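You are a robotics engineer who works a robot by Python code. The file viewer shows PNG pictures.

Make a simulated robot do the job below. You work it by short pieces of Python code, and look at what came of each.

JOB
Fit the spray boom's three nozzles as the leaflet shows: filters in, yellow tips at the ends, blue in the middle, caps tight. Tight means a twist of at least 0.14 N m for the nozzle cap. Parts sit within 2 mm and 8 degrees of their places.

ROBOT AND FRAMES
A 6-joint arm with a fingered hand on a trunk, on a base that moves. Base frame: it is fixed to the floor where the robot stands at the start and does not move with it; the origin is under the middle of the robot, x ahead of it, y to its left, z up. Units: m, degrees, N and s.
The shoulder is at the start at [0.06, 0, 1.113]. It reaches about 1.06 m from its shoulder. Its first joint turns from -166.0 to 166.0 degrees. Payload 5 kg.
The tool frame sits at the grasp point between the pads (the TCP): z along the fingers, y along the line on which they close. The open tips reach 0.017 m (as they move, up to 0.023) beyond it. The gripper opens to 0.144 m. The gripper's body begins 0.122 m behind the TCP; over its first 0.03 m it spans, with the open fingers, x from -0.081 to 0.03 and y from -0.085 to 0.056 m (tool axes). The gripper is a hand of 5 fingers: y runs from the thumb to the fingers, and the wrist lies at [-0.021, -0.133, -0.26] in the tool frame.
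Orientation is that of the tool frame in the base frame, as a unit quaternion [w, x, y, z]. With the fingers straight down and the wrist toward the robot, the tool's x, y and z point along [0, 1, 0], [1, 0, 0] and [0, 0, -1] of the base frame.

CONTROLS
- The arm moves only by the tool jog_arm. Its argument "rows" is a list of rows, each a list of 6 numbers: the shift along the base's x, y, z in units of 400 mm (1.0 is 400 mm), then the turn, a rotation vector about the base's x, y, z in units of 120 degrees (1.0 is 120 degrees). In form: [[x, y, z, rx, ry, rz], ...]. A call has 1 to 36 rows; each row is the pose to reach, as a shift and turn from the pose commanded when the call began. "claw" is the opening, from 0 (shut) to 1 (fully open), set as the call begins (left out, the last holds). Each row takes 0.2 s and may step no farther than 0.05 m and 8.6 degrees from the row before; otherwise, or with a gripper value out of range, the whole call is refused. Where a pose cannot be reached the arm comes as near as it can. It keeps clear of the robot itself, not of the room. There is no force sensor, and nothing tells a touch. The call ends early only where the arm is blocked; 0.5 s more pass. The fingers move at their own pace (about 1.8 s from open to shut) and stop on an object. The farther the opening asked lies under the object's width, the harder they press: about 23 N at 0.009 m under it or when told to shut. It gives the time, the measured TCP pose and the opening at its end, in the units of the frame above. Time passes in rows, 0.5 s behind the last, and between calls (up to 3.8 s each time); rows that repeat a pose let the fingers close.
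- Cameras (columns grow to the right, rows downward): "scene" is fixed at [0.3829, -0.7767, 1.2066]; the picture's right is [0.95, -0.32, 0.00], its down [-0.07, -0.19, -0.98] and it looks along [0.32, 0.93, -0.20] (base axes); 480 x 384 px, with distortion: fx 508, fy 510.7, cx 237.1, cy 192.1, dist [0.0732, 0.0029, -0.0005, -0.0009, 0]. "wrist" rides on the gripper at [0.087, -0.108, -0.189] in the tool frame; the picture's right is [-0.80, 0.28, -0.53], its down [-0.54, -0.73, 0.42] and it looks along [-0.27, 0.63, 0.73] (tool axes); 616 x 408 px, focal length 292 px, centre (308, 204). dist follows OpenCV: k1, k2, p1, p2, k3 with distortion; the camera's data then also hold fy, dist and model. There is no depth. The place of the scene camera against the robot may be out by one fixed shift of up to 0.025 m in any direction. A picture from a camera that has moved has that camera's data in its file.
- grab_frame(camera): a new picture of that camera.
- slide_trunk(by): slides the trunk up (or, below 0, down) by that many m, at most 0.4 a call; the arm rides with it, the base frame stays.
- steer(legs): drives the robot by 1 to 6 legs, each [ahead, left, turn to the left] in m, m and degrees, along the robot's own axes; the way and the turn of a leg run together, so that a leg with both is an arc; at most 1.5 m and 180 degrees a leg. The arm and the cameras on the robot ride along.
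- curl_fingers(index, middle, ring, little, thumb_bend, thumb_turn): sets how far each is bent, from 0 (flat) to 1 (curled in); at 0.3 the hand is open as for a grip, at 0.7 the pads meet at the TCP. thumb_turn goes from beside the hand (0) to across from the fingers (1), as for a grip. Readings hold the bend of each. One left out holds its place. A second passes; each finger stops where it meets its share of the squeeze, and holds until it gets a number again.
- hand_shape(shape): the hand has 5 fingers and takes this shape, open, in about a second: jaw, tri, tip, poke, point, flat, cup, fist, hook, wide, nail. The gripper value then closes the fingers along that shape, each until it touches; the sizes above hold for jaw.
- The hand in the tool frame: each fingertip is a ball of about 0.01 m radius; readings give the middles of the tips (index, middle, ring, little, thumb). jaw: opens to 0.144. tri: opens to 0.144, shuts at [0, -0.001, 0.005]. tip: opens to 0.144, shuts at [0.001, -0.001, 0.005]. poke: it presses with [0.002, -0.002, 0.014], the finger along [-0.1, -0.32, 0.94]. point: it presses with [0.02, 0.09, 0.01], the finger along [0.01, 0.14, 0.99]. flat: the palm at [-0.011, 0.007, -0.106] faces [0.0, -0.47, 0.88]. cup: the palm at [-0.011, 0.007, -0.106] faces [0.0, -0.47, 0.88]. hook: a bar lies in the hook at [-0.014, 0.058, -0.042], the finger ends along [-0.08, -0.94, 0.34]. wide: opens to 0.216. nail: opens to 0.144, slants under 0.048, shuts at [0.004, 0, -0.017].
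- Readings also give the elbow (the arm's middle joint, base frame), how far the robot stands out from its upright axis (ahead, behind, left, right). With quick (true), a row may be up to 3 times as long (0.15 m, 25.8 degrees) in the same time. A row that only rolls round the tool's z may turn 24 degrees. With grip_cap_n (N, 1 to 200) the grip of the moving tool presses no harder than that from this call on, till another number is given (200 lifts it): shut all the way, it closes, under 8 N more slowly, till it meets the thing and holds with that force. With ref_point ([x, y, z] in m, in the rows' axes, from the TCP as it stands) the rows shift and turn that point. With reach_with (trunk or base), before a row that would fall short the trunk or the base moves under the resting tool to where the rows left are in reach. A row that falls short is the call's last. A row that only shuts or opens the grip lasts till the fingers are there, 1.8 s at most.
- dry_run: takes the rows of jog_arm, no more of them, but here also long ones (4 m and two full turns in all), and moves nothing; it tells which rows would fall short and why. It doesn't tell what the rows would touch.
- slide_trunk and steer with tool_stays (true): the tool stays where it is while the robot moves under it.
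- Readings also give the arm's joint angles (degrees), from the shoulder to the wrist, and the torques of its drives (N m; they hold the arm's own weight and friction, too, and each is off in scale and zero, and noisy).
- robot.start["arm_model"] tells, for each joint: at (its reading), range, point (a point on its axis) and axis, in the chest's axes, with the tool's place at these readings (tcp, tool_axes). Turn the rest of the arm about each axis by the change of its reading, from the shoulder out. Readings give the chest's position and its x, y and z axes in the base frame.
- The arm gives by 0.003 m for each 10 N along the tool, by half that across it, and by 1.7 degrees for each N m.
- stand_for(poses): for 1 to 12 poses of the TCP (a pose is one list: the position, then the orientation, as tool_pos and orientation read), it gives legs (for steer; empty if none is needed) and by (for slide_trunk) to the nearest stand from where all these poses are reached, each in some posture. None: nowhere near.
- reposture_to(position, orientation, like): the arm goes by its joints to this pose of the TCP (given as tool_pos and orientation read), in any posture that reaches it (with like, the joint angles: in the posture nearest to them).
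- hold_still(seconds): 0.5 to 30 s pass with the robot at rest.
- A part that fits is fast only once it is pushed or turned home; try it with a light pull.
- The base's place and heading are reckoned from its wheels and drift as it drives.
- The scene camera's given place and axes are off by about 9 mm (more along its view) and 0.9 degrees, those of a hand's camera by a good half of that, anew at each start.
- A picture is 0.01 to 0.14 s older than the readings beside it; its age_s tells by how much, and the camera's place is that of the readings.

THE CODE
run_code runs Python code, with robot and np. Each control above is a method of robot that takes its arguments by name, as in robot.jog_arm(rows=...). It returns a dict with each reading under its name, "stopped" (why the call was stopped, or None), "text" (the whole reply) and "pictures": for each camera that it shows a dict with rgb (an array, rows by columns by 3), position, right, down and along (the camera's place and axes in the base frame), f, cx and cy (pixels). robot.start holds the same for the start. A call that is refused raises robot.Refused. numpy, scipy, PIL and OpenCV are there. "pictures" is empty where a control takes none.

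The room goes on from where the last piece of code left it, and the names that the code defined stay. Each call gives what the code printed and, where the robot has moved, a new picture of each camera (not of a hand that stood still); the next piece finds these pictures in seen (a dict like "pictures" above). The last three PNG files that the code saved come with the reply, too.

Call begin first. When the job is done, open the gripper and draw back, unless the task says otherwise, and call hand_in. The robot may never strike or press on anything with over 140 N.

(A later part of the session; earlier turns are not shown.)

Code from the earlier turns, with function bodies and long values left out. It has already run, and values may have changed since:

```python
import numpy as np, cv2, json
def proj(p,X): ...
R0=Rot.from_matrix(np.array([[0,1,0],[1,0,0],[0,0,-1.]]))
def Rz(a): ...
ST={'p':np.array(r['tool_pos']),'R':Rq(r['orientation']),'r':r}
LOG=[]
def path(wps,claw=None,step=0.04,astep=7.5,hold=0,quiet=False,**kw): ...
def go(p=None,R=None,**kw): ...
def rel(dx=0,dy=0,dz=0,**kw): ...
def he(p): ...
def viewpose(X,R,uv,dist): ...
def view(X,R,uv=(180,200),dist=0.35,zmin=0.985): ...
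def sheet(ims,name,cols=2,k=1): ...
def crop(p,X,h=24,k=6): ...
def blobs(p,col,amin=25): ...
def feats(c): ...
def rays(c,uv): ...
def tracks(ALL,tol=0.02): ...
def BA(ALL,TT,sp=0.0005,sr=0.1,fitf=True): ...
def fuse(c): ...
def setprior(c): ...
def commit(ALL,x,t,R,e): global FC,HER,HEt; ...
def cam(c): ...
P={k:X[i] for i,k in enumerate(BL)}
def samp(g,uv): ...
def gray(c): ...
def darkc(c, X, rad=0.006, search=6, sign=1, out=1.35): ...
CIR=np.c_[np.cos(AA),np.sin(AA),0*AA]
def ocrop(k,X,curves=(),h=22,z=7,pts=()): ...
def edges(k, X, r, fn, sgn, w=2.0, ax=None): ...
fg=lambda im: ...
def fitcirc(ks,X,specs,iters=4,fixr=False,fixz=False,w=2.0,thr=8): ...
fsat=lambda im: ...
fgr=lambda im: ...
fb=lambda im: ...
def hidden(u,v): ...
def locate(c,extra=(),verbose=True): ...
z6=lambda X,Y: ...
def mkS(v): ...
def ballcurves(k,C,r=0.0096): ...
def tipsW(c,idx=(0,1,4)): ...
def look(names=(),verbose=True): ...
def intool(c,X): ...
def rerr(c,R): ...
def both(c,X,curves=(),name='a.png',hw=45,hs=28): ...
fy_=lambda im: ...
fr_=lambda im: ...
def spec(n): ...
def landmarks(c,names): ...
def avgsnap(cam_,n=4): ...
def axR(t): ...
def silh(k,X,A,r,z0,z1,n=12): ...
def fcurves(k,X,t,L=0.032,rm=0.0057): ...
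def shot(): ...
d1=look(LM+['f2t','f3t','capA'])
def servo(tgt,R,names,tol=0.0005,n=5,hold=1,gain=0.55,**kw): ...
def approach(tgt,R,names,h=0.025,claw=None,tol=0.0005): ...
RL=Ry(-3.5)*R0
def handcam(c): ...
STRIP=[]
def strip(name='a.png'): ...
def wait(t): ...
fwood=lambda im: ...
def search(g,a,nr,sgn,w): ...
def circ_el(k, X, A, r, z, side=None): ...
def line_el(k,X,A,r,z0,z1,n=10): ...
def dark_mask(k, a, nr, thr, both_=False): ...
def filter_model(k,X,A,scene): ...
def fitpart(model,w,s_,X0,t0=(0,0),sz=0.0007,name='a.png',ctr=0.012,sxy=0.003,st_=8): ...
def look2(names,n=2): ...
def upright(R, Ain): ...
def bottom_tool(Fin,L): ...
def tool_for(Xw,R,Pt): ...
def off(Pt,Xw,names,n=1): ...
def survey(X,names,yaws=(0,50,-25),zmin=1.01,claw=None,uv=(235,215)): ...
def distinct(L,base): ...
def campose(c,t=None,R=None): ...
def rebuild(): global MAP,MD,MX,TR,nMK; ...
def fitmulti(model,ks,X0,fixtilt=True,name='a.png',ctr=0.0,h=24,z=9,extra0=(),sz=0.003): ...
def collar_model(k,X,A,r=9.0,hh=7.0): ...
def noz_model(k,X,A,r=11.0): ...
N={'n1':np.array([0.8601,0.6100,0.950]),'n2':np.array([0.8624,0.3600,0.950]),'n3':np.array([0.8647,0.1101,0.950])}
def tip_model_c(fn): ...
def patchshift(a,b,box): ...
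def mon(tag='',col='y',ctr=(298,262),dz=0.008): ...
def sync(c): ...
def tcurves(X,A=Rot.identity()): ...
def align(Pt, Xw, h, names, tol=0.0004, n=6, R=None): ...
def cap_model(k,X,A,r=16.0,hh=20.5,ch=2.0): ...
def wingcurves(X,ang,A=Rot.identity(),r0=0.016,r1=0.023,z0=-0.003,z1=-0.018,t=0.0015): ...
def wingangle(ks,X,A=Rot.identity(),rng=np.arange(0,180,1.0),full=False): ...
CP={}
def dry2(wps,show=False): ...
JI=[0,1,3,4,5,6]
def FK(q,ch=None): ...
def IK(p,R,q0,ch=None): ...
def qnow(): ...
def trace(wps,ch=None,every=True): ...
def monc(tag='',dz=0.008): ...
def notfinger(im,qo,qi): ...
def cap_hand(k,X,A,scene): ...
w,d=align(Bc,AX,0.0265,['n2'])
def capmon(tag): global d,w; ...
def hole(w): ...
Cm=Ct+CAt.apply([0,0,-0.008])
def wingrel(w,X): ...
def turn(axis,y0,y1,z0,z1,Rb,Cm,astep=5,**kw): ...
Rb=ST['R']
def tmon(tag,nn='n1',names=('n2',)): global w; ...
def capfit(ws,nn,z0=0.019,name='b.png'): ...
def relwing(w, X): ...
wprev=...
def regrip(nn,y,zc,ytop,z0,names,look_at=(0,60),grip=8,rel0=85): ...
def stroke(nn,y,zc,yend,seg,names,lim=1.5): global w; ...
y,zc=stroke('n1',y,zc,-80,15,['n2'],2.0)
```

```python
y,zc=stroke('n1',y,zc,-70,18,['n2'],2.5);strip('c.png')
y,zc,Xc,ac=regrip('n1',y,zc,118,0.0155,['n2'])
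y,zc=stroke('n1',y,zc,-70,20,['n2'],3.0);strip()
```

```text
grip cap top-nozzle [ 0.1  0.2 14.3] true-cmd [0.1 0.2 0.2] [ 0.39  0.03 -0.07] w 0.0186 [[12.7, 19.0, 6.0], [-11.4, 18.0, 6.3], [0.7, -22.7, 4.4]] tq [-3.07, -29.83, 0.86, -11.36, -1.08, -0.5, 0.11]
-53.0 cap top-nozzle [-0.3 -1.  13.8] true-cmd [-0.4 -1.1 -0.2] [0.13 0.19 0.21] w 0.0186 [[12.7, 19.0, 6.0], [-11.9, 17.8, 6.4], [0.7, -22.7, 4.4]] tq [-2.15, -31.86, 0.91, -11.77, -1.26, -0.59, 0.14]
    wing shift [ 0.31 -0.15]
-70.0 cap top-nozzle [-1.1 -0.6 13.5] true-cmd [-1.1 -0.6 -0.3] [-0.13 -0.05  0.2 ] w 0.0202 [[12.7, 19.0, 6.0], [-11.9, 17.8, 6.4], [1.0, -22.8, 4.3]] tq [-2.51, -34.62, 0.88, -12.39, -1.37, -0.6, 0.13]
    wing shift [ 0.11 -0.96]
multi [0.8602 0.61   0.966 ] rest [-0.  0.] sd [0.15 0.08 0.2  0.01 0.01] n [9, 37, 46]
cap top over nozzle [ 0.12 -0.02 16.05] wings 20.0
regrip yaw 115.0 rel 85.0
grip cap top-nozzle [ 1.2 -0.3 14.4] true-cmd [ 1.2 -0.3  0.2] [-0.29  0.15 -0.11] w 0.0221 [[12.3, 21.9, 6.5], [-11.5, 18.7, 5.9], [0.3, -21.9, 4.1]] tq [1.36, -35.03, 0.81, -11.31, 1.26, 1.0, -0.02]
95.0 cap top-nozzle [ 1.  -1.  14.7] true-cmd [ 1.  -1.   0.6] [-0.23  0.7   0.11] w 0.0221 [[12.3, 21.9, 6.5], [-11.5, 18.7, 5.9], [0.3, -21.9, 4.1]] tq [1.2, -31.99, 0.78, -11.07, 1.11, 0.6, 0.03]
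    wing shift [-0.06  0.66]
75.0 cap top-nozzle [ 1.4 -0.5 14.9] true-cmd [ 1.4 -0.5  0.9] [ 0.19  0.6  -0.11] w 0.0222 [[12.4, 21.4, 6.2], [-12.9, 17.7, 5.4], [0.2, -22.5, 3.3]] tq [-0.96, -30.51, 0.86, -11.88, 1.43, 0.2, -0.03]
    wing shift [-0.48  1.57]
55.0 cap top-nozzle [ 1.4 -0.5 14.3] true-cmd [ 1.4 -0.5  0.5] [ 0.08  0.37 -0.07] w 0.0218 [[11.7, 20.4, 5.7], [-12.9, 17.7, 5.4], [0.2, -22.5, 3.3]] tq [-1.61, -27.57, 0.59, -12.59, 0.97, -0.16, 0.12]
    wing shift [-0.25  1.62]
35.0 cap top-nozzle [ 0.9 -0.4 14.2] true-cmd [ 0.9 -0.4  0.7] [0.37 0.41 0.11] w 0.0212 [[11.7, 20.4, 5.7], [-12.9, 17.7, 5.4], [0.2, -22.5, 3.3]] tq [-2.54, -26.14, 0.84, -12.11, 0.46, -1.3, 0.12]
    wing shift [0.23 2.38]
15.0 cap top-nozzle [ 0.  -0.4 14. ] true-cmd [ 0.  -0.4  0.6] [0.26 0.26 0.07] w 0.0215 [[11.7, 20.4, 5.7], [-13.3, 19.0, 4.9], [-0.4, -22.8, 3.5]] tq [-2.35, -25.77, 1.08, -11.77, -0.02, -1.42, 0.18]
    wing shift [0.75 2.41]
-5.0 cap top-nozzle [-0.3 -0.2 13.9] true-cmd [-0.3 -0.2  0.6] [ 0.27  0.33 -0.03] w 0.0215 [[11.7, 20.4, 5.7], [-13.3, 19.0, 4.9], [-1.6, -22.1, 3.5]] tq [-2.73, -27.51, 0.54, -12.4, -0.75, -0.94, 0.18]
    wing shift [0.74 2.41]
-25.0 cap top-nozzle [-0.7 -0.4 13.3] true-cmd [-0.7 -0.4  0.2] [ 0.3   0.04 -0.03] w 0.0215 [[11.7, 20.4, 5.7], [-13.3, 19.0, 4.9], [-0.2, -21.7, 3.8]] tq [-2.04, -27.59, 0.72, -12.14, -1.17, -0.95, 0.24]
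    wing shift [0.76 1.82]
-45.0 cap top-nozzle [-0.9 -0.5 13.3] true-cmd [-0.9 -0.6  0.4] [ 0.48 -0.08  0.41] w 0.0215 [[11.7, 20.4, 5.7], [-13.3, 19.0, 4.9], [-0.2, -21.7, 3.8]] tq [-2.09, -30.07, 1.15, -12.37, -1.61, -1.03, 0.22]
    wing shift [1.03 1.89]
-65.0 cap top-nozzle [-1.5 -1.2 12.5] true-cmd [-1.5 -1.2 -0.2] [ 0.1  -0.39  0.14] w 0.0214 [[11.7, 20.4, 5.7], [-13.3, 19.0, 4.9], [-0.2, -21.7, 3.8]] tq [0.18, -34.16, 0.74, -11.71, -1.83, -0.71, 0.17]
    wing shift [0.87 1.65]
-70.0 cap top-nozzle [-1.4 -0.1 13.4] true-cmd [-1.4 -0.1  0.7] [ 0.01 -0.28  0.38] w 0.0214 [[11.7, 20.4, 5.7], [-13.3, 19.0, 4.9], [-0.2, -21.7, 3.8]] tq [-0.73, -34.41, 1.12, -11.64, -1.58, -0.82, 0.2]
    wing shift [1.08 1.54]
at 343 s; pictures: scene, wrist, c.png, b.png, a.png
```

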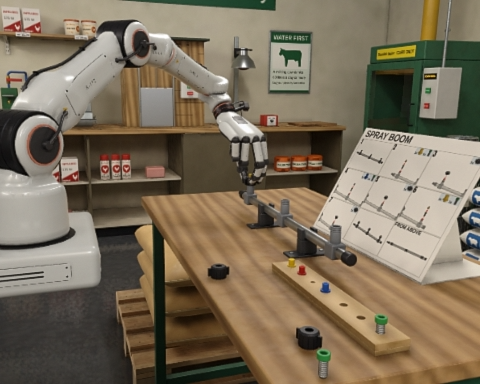

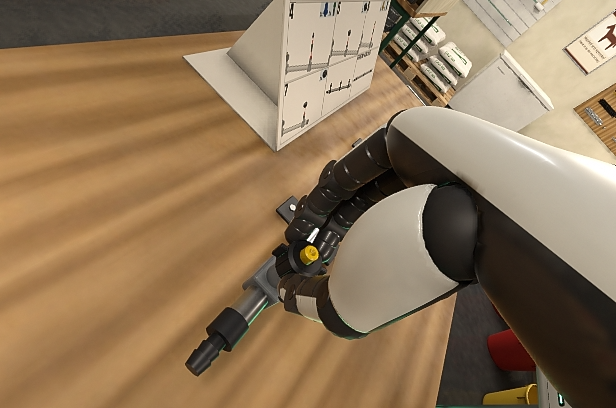

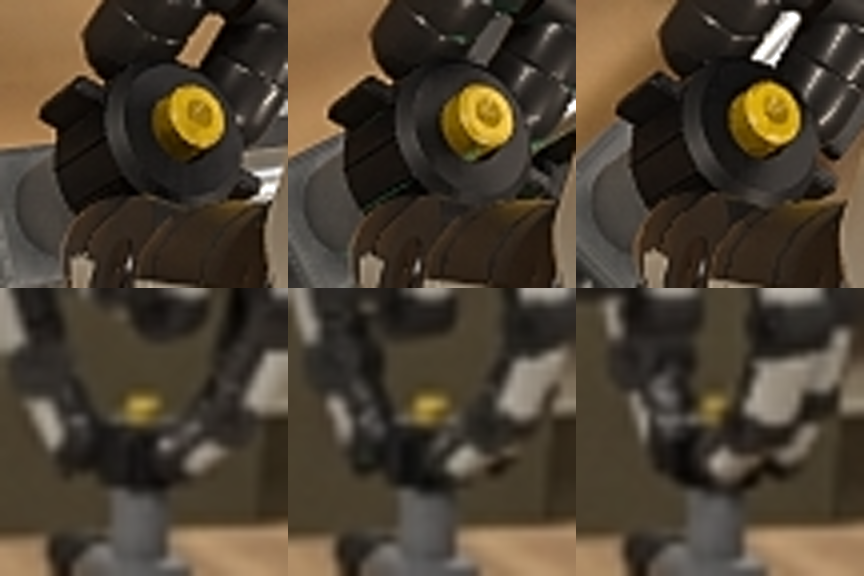

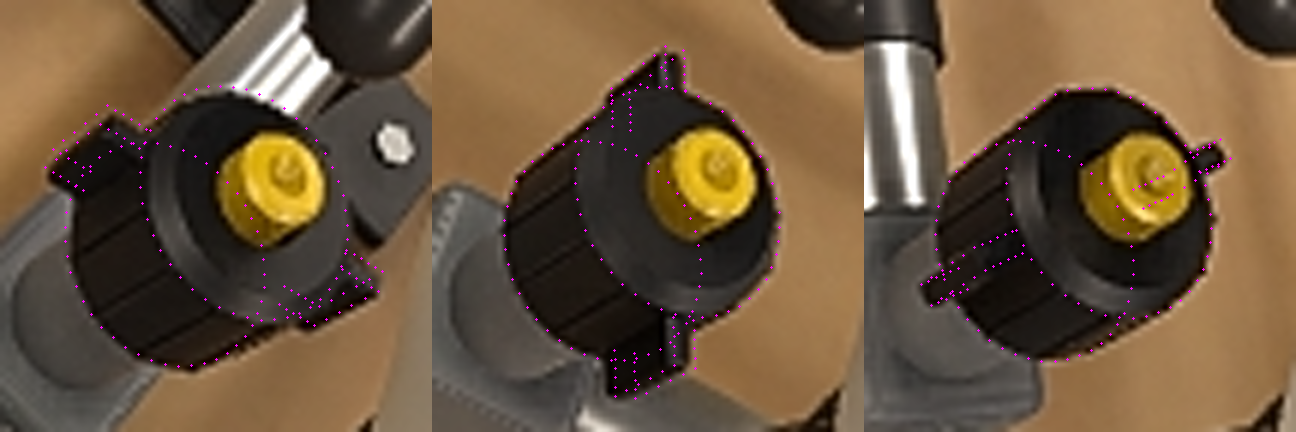

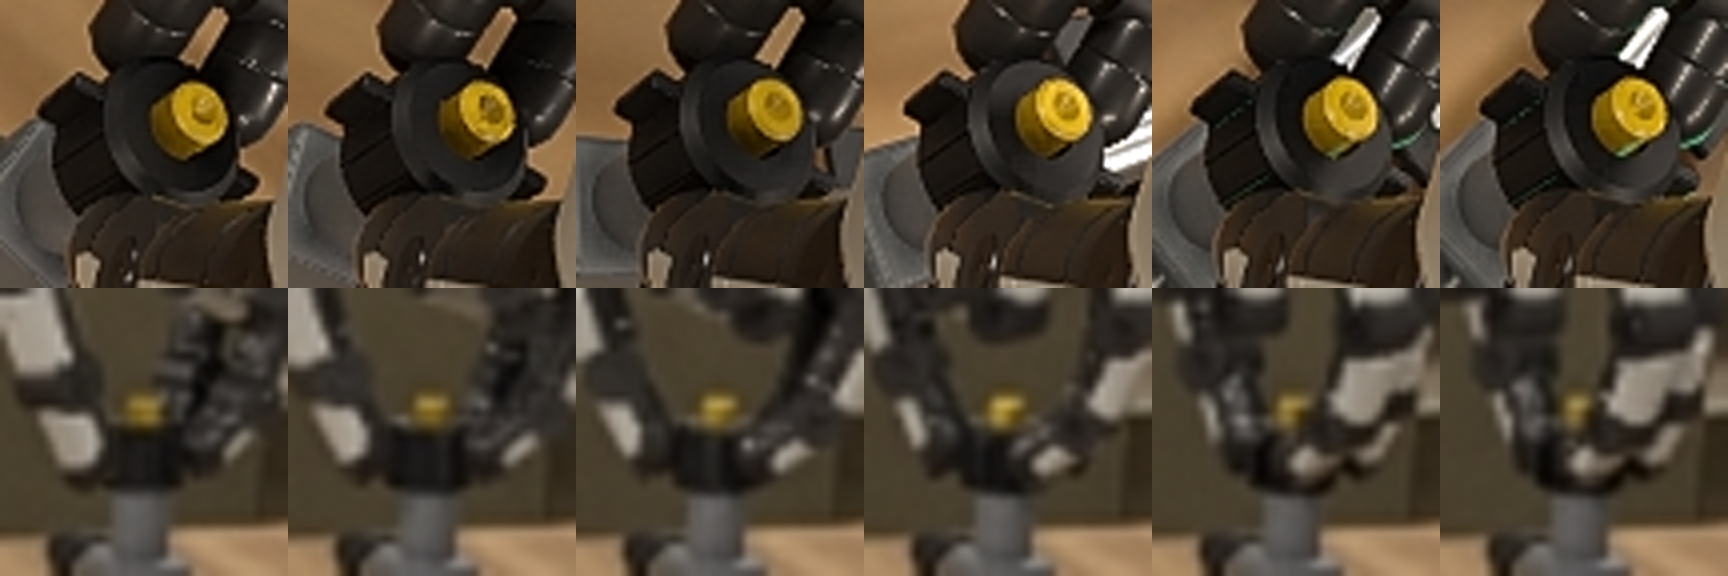

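```python
y,zc,Xc,ac=regrip('n1',y,zc,118,0.0145,['n2'])
y,zc=stroke('n1',y,zc,-70,15,['n2'],3.5);strip()
```

```text
multi [0.8599 0.6101 0.9648] rest [-0. -0.] sd [0.11 0.08 0.19 0.01 0.01] n [12, 37, 45]
cap top over nozzle [-0.21  0.08 14.84] wings 20.0
regrip yaw 115.0 rel 85.0
grip cap top-nozzle [ 0.4  1.1 10.9] true-cmd [ 0.4  1.1 -2.1] [-0.32  0.18 -0.2 ] w 0.0197 [[13.2, 18.6, 5.8], [-13.0, 17.8, 5.4], [0.2, -23.7, 4.1]] tq [1.99, -34.78, 1.07, -11.26, 1.07, 0.85, 0.05]
100.0 cap top-nozzle [ 0.2  0.1 11.8] true-cmd [ 0.2  0.1 -1.1] [-0.38  0.37  0.12] w 0.0192 [[13.2, 18.6, 5.8], [-13.0, 17.8, 5.4], [-1.0, -23.6, 3.5]] tq [1.92, -33.88, 1.09, -12.02, 1.2, 0.48, -0.03]
    wing shift [0.02 1.16]
85.0 cap top-nozzle [ 0.3 -0.3 12.6] true-cmd [ 0.3 -0.3 -0.2] [-0.12  0.6   0.03] w 0.0202 [[13.2, 20.7, 6.9], [-13.0, 17.8, 5.4], [-1.0, -22.9, 4.0]] tq [1.56, -33.05, 1.08, -11.29, 0.99, 0.83, 0.11]
    wing shift [0.01 0.31]
70.0 cap top-nozzle [ 1.2 -0.  12.2] true-cmd [ 1.2 -0.  -0.5] [ 0.02  0.46 -0.05] w 0.0202 [[13.2, 20.7, 6.9], [-13.0, 17.8, 5.4], [1.1, -22.7, 4.3]] tq [1.44, -31.43, 1.01, -11.75, 0.96, 0.2, 0.07]
    wing shift [-0.26  0.01]
55.0 cap top-nozzle [ 1.  -0.2 12.1] true-cmd [ 1.  -0.2 -0.5] [-0.06  0.41  0.05] w 0.0203 [[13.2, 20.7, 6.9], [-13.0, 17.8, 5.4], [-0.3, -24.5, 3.3]] tq [0.76, -29.48, 1.35, -11.74, 0.62, -0.33, 0.06]
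    wing shift [-0.23  0.4 ]
40.0 cap top-nozzle [ 0.8  0.1 11.9] true-cmd [ 0.8  0.1 -0.5] [0.27 0.61 0.11] w 0.0203 [[13.4, 19.3, 6.0], [-13.2, 19.1, 6.1], [-0.8, -22.2, 3.8]] tq [1.16, -29.2, 0.64, -12.04, 0.2, -1.11, 0.04]
    wing shift [0.22 2.25]
25.0 cap top-nozzle [ 0.6  0.7 12.1] true-cmd [ 0.6  0.8 -0.2] [0.55 0.49 0.38] w 0.0204 [[13.4, 19.3, 6.0], [-12.3, 19.0, 5.8], [-1.8, -23.4, 4.0]] tq [1.03, -28.31, 0.91, -12.52, -0.13, -1.25, 0.06]
    wing shift [0.56 5.03]
at 361 s; pictures: scene, wrist, b.png, a.png
```

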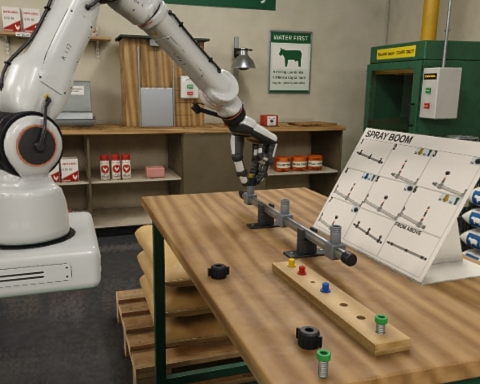

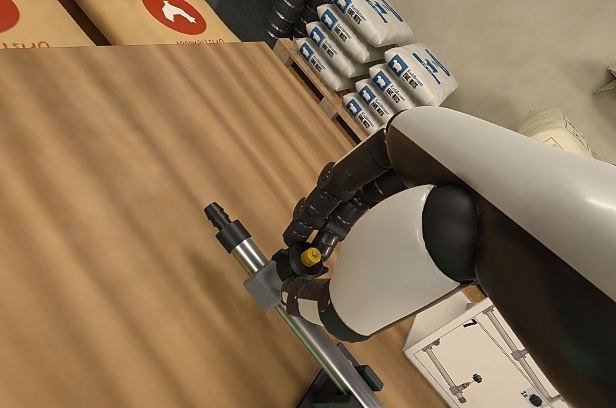

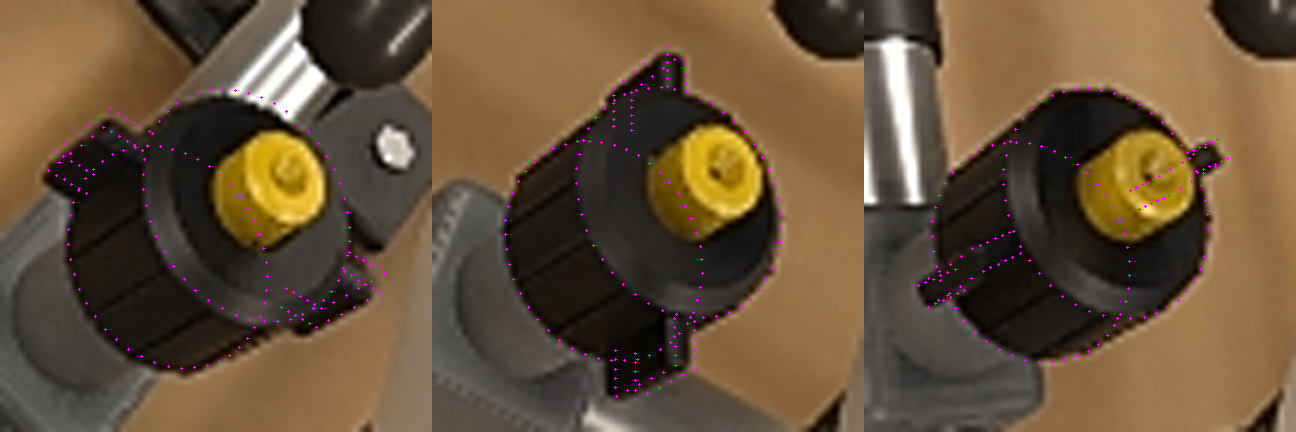

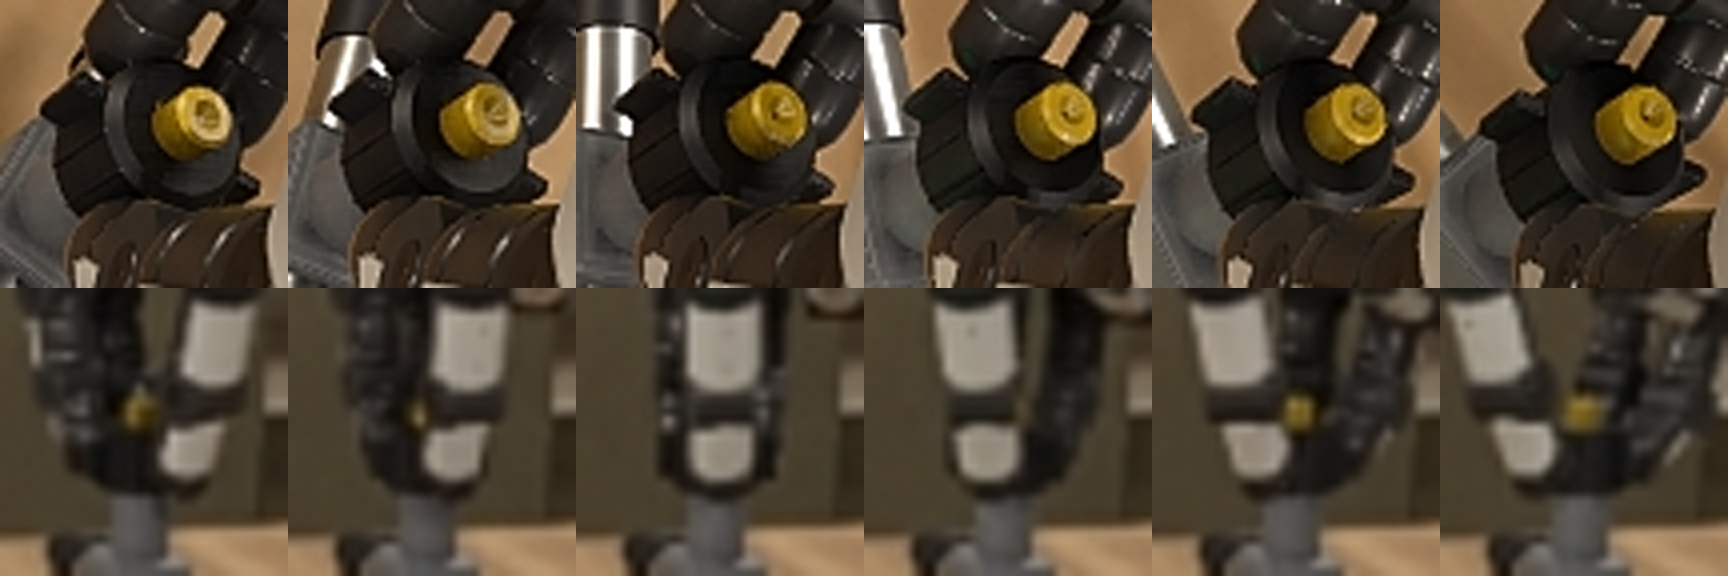

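```python
def capsil(k,X,ang,ctr,h=36,z=4):
    im=np.zeros((2*h*z,2*h*z),np.uint8);f=lambda Q:np.round(((proj(k,Q)-[ctr[0]-h,ctr[1]-h]+.5)*z-.5)*16).astype(np.int32)
    cv2.fillConvexPoly(im,cv2.convexHull(f(np.r_[X+CIR*0.013,X+CIR*0.0157-[0,0,.0027],X+CIR*0.0157-[0,0,.0229]])),255,8,4)
    for a in (ang,ang+180):
        d=np.array([np.cos(np.radians(a)),np.sin(np.radians(a)),0]);n=np.array([-d[1],d[0],0])
        Q=np.array([X+d*r_+n*s_+[0,0,zz] for r_ in (0.014,0.022) for s_ in (-.0014,.0014) for zz in (-0.0038,-0.0178)])
        cv2.fillConvexPoly(im,cv2.convexHull(f(Q)),255,8,4)
    return cv2.resize(im,(2*h,2*h),interpolation=cv2.INTER_AREA)/255.
def capangle(w,X,a0=None,show=None,span=30):
    k=cam(w);ctr=np.round(proj(k,X-[0,0,.01])).astype(int);h=36
    im=w['rgb'][ctr[1]-h:ctr[1]+h,ctr[0]-h:ctr[0]+h].astype(float);g=im.max(2)
    dark=np.clip((75-g)/30,0,1)
    hsv=cv2.cvtColor(im.astype(np.uint8),cv2.COLOR_RGB2HSV);m=np.ones_like(g)
    inner=np.zeros((72,72),np.uint8);cv2.fillConvexPoly(inner,cv2.convexHull(np.round(proj(k,np.r_[X+CIR*0.012+[0,0,.009],X+CIR*0.012-[0,0,.02]])-(ctr-h)).astype(np.int32)),1);m[inner>0]=0
    def cost(v): 
        s_=capsil(k,X+np.r_[v[1:]/1000,0],v[0],ctr)
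        # bright pixels inside the model count fully; dark ones outside only weakly (they may be fingers)
        return (m*(s_*(1-dark)+0.35*(1-s_)*dark*FM[ctr[1]-h:ctr[1]+h,ctr[0]-h:ctr[0]+h])).sum()
    rng=np.arange(0,180,4.) if a0 is None else np.arange(a0-span,a0+span+1,3.)
    a=rng[np.argmin([cost(np.array([x,0,0])) for x in rng])]
    from scipy.optimize import minimize
    so=minimize(cost,[a,0,0],method='Nelder-Mead',options=dict(initial_simplex=[[a,0,0],[a+3,0,0],[a,.6,0],[a,0,.6]],xatol=0.05,fatol=0.02))
    if show is not None: show.append(ocrop(k,X-[0,0,.01],wingcurves(X+np.r_[so.x[1:]/1000,0],so.x[0],r1=0.022,z0=-0.0038),36,4))
    return so.x
FM=np.ones((408,616));FM[:244,283:]=0;FM[:260,312:]=0;FM[273:,274:]=0
XC=N['n1']+[0,0,0.0142];ims=[]
rec=[c for c in LOG if c['cam']=='wrist' and 'fp' in c][-7:]
for c in rec:
    yw=np.degrees((c['fR']*R0.inv()).as_rotvec()[2]);v=capangle(c,XC,yw+90,ims);print(round(yw,1),v.round(1),'rel',round(v[0]-yw,1))
def tight(nn,y,zc,XC,n,seg,names,ims):
    global w
    for i in range(n):
        turn(N[nn],y,y-seg,zc,zc,Rb,Cm,astep=3,hold=1);y-=seg;w=look(names,False);r=ST['r']
        yw=np.degrees((w['fR']*R0.inv()).as_rotvec()[2]);v=capangle(w,XC,yw+100,ims)
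        print('hand',round(yw,1),'cap',v.round(1),'rel',round(v[0]-yw,1),'yaw give',rerr(w,ST['R']).round(2),'w',r['grip_width'],np.round(np.array(r['fingertips'])[[0,1,4]]*1000,1).tolist(),r['joint torques'])
        if v[0]-yw>121: break
    return y
y=tight('n1',y,zc,XC,3,6,['n2'],ims)
sheet(ims,'a.png',5)
```

```text
114.9 [220.4  -2.8   3.9] rel 105.4
100.3 [ 1.933e+02 -1.000e-01  5.000e-01] rel 93.1
85.2 [1.786e+02 1.000e-01 1.400e+00] rel 93.4
70.1 [160.1   0.6   0.5] rel 90.0
55.2 [147.    0.7   0.6] rel 91.8
40.3 [137.6   0.8   0.7] rel 97.3
25.5 [127.2   0.3   0.2] rel 101.7
hand 19.8 cap [132.3   2.2   2. ] rel 112.5 yaw give [0.27 0.1  0.6 ] w 0.021 [[12.9, 18.4, 6.1], [-12.3, 19.0, 5.8], [-2.6, -24.1, 3.9]] [1.23, -27.64, 0.87, -12.49, -0.3, -1.04, 0.12]
hand 13.5 cap [126.4   2.2   1.8] rel 113.0 yaw give [0.44 0.37 0.31] w 0.021 [[12.9, 18.4, 6.1], [-12.3, 19.0, 5.8], [-1.1, -23.7, 4.4]] [1.26, -27.9, 0.75, -12.14, -0.47, -0.43, 0.11]
hand 8.0 cap [123.4   2.1   1.5] rel 115.4 yaw give [0.52 0.34 0.81] w 0.0212 [[12.9, 18.4, 6.1], [-12.3, 20.1, 5.6], [-0.2, -24.1, 3.3]] [1.76, -26.82, 0.92, -11.21, -0.79, -0.07, 0.0]
at 363 s; pictures: scene, wrist, a.png
```

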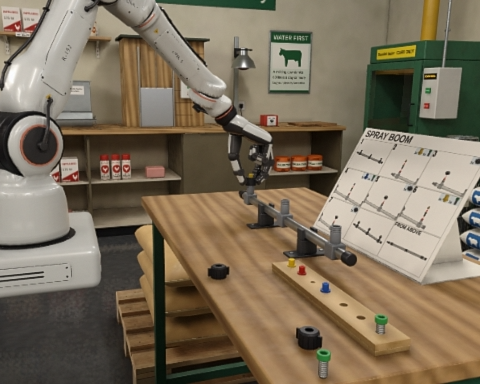

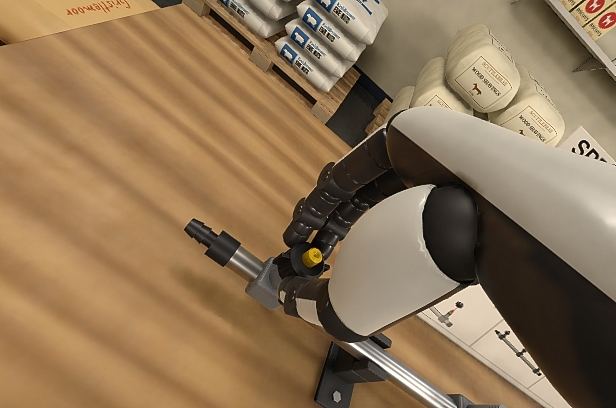

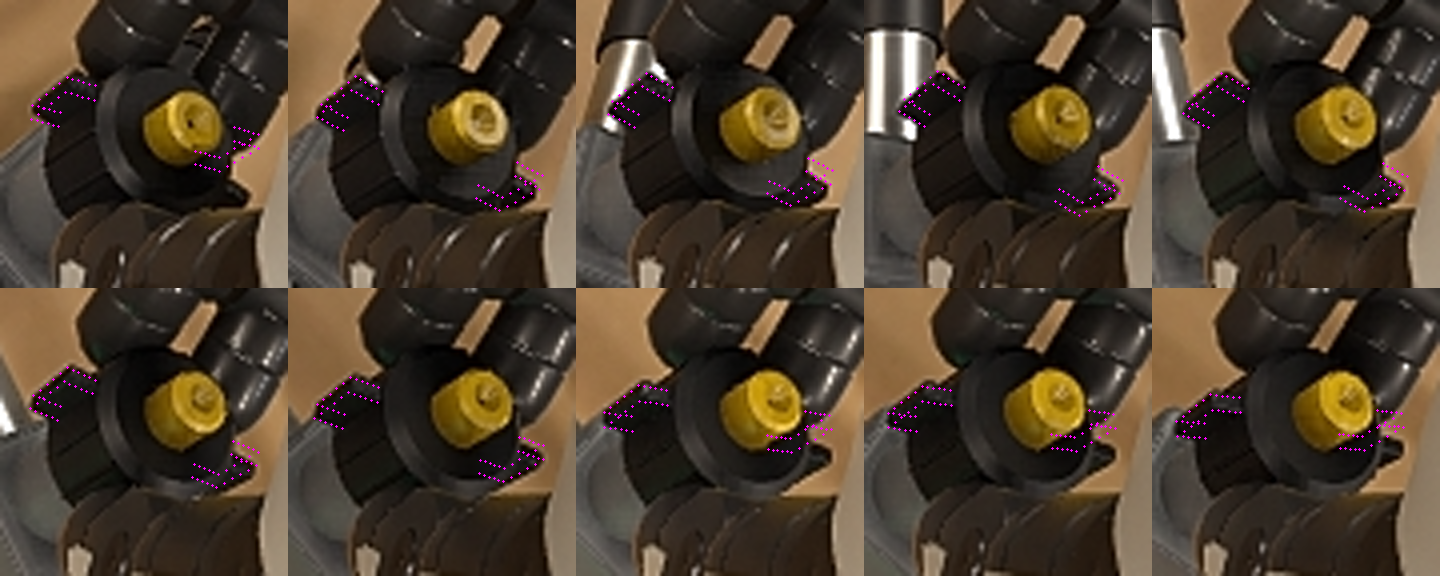

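```python
def capangle(w,X,a0=None,show=None,span=30):
    k=cam(w);ctr=np.round(proj(k,X-[0,0,.01])).astype(int);h=36
    im=w['rgb'][ctr[1]-h:ctr[1]+h,ctr[0]-h:ctr[0]+h].astype(float);g=im.max(2)
    dark=np.clip((85-g)/25,0,1);m=np.ones_like(g);fm=FM[ctr[1]-h:ctr[1]+h,ctr[0]-h:ctr[0]+h]
    inner=np.zeros((72,72),np.uint8);cv2.fillConvexPoly(inner,cv2.convexHull(np.round(proj(k,np.r_[X+CIR*0.013+[0,0,.003],X+CIR*0.007+[0,0,.011],X+CIR*0.013-[0,0,.02]])-(ctr-h)).astype(np.int32)),1);m[inner>0]=0
    def cost(v): 
        s_=capsil(k,X+np.r_[v[1:]/1000,0],v[0],ctr)
        return (m*(s_*(1-dark)+0.8*(1-s_)*dark*fm)).sum()+12*(v[1]**2+v[2]**2)
    rng=np.arange(0,180,4.) if a0 is None else np.arange(a0-span,a0+span+1,3.)
    a=rng[np.argmin([cost(np.array([x,0,0])) for x in rng])]
    from scipy.optimize import minimize
    so=minimize(cost,[a,0,0],method='Nelder-Mead',options=dict(initial_simplex=[[a,0,0],[a+3,0,0],[a,.4,0],[a,0,.4]],xatol=0.05,fatol=0.02))
    if show is not None: show.append(ocrop(k,X-[0,0,.01],wingcurves(X+np.r_[so.x[1:]/1000,0],so.x[0],r1=0.022,z0=-0.0038),36,4))
    return so.x
FM=np.ones((408,616));FM[:246,281:]=0;FM[:259,312:]=0;FM[274:,274:]=0;FM[:,329:]=0
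ims=[];np.set_printoptions(suppress=True)
rec=[c for c in LOG if c['cam']=='wrist' and 'fp' in c][-10:]
for c in rec:
    yw=np.degrees((c['fR']*R0.inv()).as_rotvec()[2]);v=capangle(c,XC,yw+95,ims);print(round(yw,1),v.round(1),'rel',round(v[0]-yw,1))
sheet(ims,'a.png',5)
```

```text
114.9 [206.4  -0.4   0. ] rel 91.4
100.3 [192.   -0.2  -0.3] rel 91.8
85.2 [175.6  -0.2  -0.1] rel 90.4
70.1 [159.3   0.2   0. ] rel 89.2
55.2 [146.2   0.1  -0. ] rel 91.0
40.3 [134.4   0.1  -0.1] rel 94.2
25.5 [125.9  -0.    0.1] rel 100.4
19.8 [122.9  -0.1   0.1] rel 103.1
13.5 [117.   -0.3   0.3] rel 103.5
8.0 [115.4  -0.2   0.3] rel 107.5
at 363 s; pictures: a.png
```

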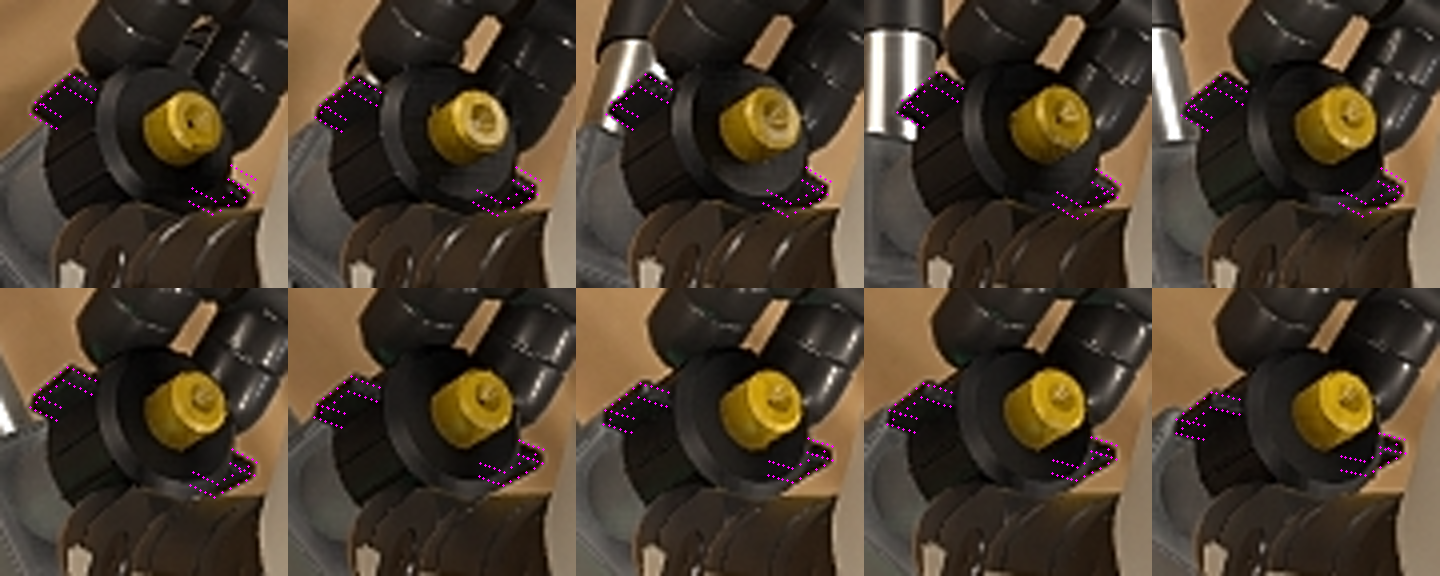

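```python
go(claw=0.0,grip_cap_n=16,hold=3,quiet=True)
ims=[];y=tight('n1',y,zc,XC,5,6,['n2'],ims);sheet(ims,'a.png',5)
```

```text
hand 1.6 cap [115.1  -0.2   0.3] rel 113.5 yaw give [ 0.37 -0.2   0.41] w 0.0195 [[12.7, 15.6, 6.0], [-12.3, 20.1, 5.6], [0.3, -23.8, 3.6]] [4.81, -27.7, 0.81, -10.54, -1.33, 0.91, -0.15]
hand -4.3 cap [114.4  -0.2   0.4] rel 118.8 yaw give [ 0.4  -0.2   0.51] w 0.0198 [[13.0, 16.5, 6.0], [-12.3, 20.1, 5.6], [-0.5, -23.0, 4.2]] [4.4, -28.16, 0.78, -9.83, -1.25, 1.19, -0.13]
hand -10.5 cap [115.    0.    0.3] rel 125.5 yaw give [ 0.4  -0.16  0.35] w 0.0205 [[12.4, 16.8, 4.5], [-12.3, 20.1, 5.6], [-0.5, -23.0, 4.2]] [1.78, -29.41, 0.87, -11.51, -1.34, 0.64, -0.03]
at 366 s; pictures: scene, wrist, a.png
```

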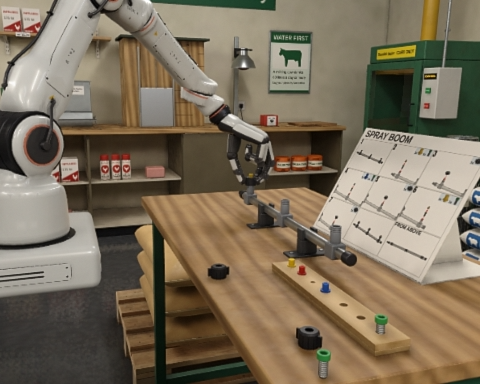

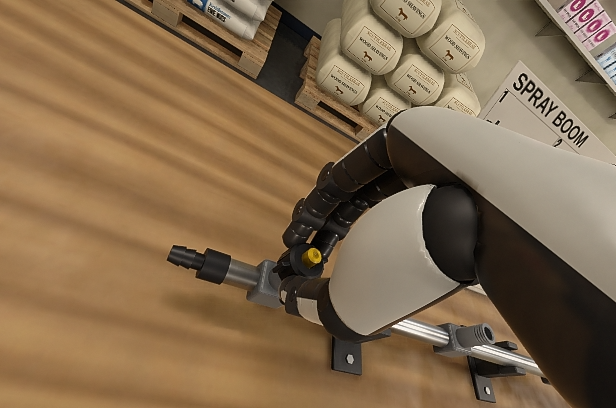

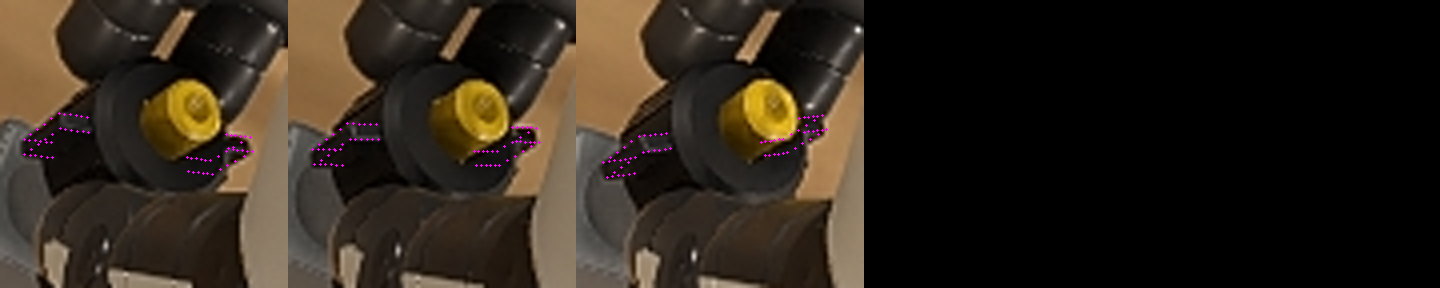

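```python
def jac(q):
    p,R,pts=FK(q);J=[]
    for i in range(6):
        dq=np.zeros(6);dq[i]=0.01;p2,R2,_=FK(q+dq);J.append(np.r_[(p2-p),(R2*R.inv()).as_rotvec()]/np.radians(0.01))
    return np.array(J).T
def tq(n=5):
    T=[]
    for i in range(n): T.append(np.array(wait(0.5)['joint torques'])[JI])
    return np.mean(T,0),np.std(T,0)
go(claw=0.0,grip_cap_n=22,hold=2,quiet=True)
ims=[];TQ=[]
for i in range(3):
    y=tight('n1',y,zc,XC,1,4,['n2'],ims);TQ.append(tq(3));print(TQ[-1][0].round(2),TQ[-1][1].round(2))
q=qnow();wl=w
go(claw=0.47,hold=2,quiet=True);T0=tq(4);print(T0[0].round(2));w=look(['n2'],False)
print('spring back',rerr(wl,w['fR']).round(2),((wl['fp']-w['fp'])*1000).round(1),'cap',capangle(w,XC,115,ims).round(1))
J=jac(q)
for t_,_ in TQ: print('wrench',np.linalg.solve(J.T,t_-T0[0]).round(2))
sheet(ims,'a.png',4)
```

```text
hand -14.1 cap [114.5  -0.1   0.3] rel 128.5 yaw give [ 0.08 -0.16  0.74] w 0.0199 [[13.0, 16.5, 5.2], [-12.9, 19.4, 6.1], [-1.9, -23.1, 4.2]] [2.12, -29.79, 0.61, -10.52, -1.22, 1.11, 0.0]
[  2.78 -30.11 -10.73  -1.2    1.04   0.02] [0.01 0.29 0.09 0.04 0.02 0.01]
hand -17.7 cap [113.6   0.    0.2] rel 131.3 yaw give [0.25 0.   1.15] w 0.0195 [[13.0, 16.5, 5.2], [-11.0, 20.0, 6.1], [-1.9, -23.1, 4.2]] [2.26, -29.9, 0.98, -10.86, -1.18, 1.04, 0.15]
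[  2.57 -29.74 -10.71  -1.18   1.07   0.19] [0.18 0.12 0.17 0.03 0.01 0.01]
hand -21.4 cap [117.9   0.1   0.1] rel 139.2 yaw give [ 0.18 -0.17  1.44] w 0.0189 [[12.6, 14.8, 5.7], [-11.9, 20.4, 6.1], [5.4, -22.0, 3.9]] [3.31, -29.94, 0.4, -9.89, -1.17, 1.83, 0.1]
[  4.04 -30.09  -9.28  -1.25   2.15  -0.05] [0.19 0.21 0.37 0.07 0.06 0.02]
[ -0.32 -29.26 -11.63  -1.38  -0.28   0.06]
spring back [ 0.11 -0.11  1.35] [1.4 3.  0. ] cap [113.1  -0.1   0. ]
wrench [-0.57 -5.47  2.73  0.39  0.84 -0.15]
wrench [-0.48 -4.66  1.88  0.25  0.56 -0.37]
wrench [-3.38 -8.99  3.5   0.25  0.51 -0.38]
at 378 s; pictures: scene, wrist, a.png
```

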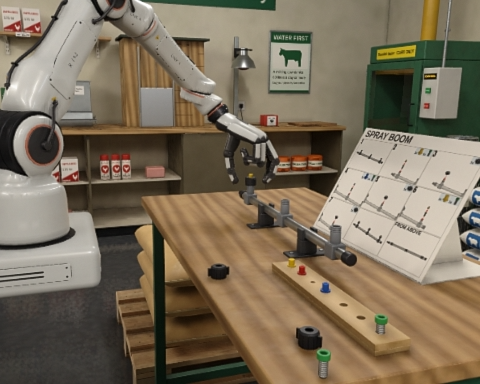

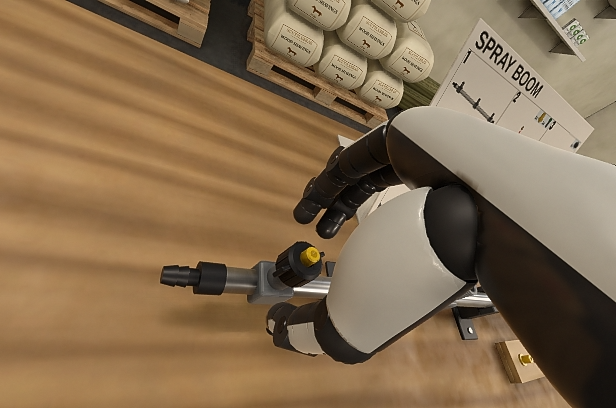

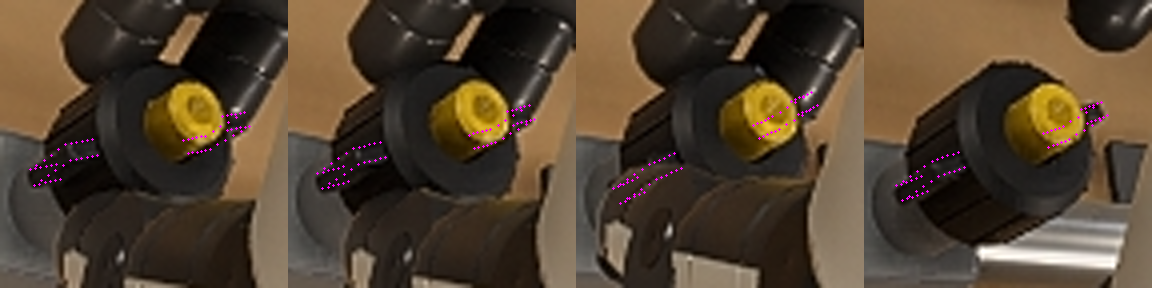

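```python
rel(dz=0.06,step=0.015,quiet=True)
w=look(['n2']);Xc1,ac1=capfit([w,LOG[-2] if False else w],'n1',0.0142)
path([([0.78,0.35,1.04],RL),([0.72,-0.05,1.02],RL)],claw=0.25,quiet=True)
LD=['tred','tblue','f3t','capA']
P['capA']=CP['capA']-[0,0,0.0004];P['capB']=CP['capB']-[0,0,0.0004]
svd=survey(P['fd'],LD,yaws=(-40,0),zmin=0.95)
Xd,_=fitmulti(collar_model,[cam(k) for k in svd+[d1]],P['fd'],extra0=(9,7.4))
```

```text
locate n 414 corr [-0.5   0.45 -0.15  0.02 -0.01  0.05] sd [0.08 0.1  0.09] med 0.36 true-cmd mm [-0.3  0.2 -0.4]
multi [0.8598 0.6101 0.9632] rest [0. 0.] sd [0.59 0.73 1.38 0.01 0.01] n [33, 33]
cap top over nozzle [-0.31  0.08 13.25] wings 113.0
locate n 4 corr [-0.68  0.12  0.11  0.02  0.   -0.  ] sd [0.39 0.2  0.48] med 0.25 true-cmd mm [ 1.6  1.5 -2.7]
locate n 190 corr [-0.4   0.02  0.57 -0.05  0.03  0.  ] sd [0.31 0.22 0.39] med 0.43 true-cmd mm [ 0.2 -0.2 -0.6]
multi [ 0.6682 -0.2219  0.8837] rest [-0.    0.    8.64  8.01] sd [0.17 0.09 0.38 0.01 0.01 0.08 0.45] n [56, 56, 56]
at 389 s; pictures: scene, wrist, b.png, a.png
```

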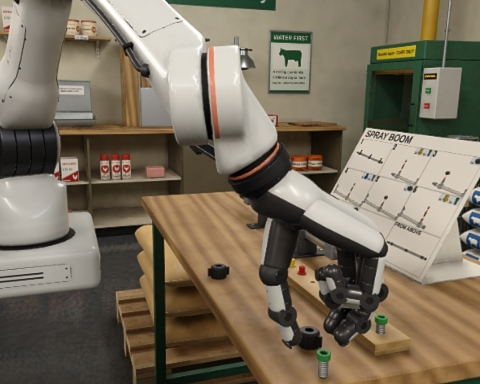

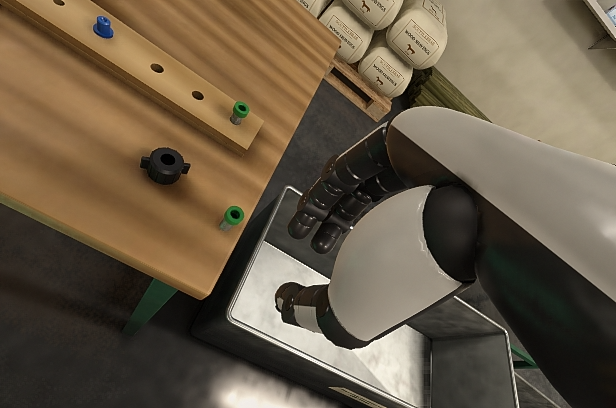

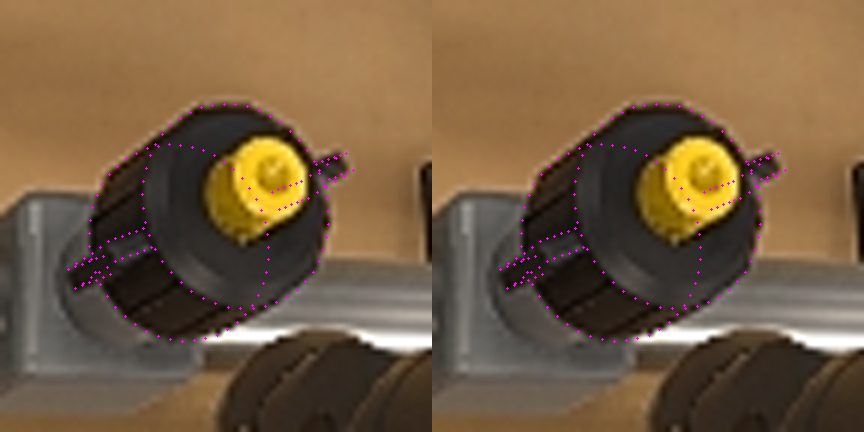

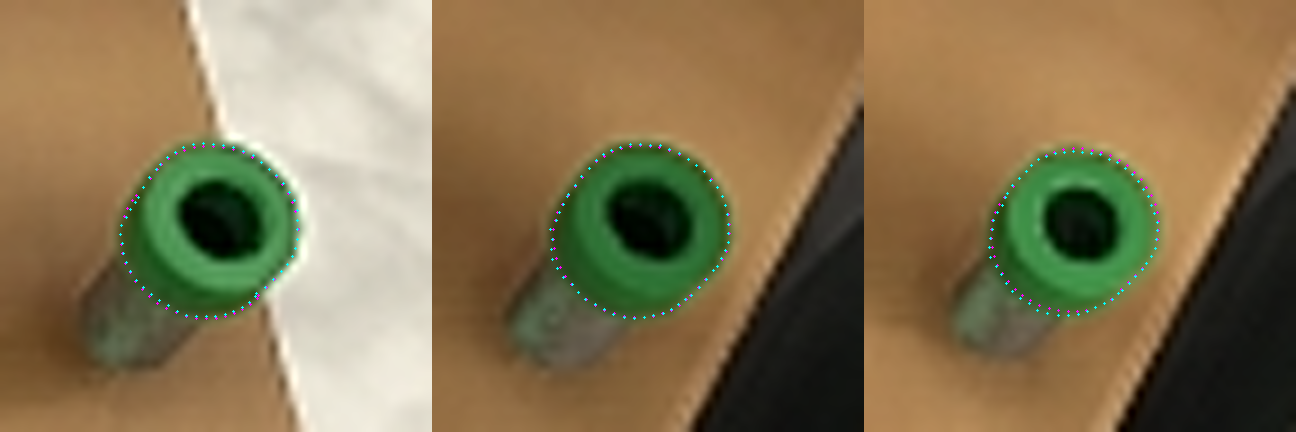

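```python
P['fd']=Xd-[0.0002,0,0.0008]
GF=np.array([0.0002,0.0020,0.0052]);Xg=np.r_[Xd[:2]-[0.0001,0],0.8835-0.0054];tgt=Xg-RL.apply(GF)
go(tgt+[0,0,0.06],RL,claw=0.22,quiet=True)
c0=approach(tgt,RL,LD+['fd'],h=0.025,tol=0.0005)
mon('open','g',dz=0.015)
both(c0,Xg,[Xd+CIR*0.009]);STRIP.clear()
```

```text
pre [-0.2  0.2  6.1]
  err [ 0.4 -1.1 -0.6] [ 0.2  -0.08  0.19]
  err [-0.1 -0.4  0.1] [ 0.18 -0.08  0.18]
open t 392.5 w 0.0316 [[11.8, 25.6, 4.4], [-12.5, 26.6, 5.6], [0.4, -27.0, 4.1]] blob 302.55 260.55 330
at 393 s; pictures: scene, wrist, a.png
```

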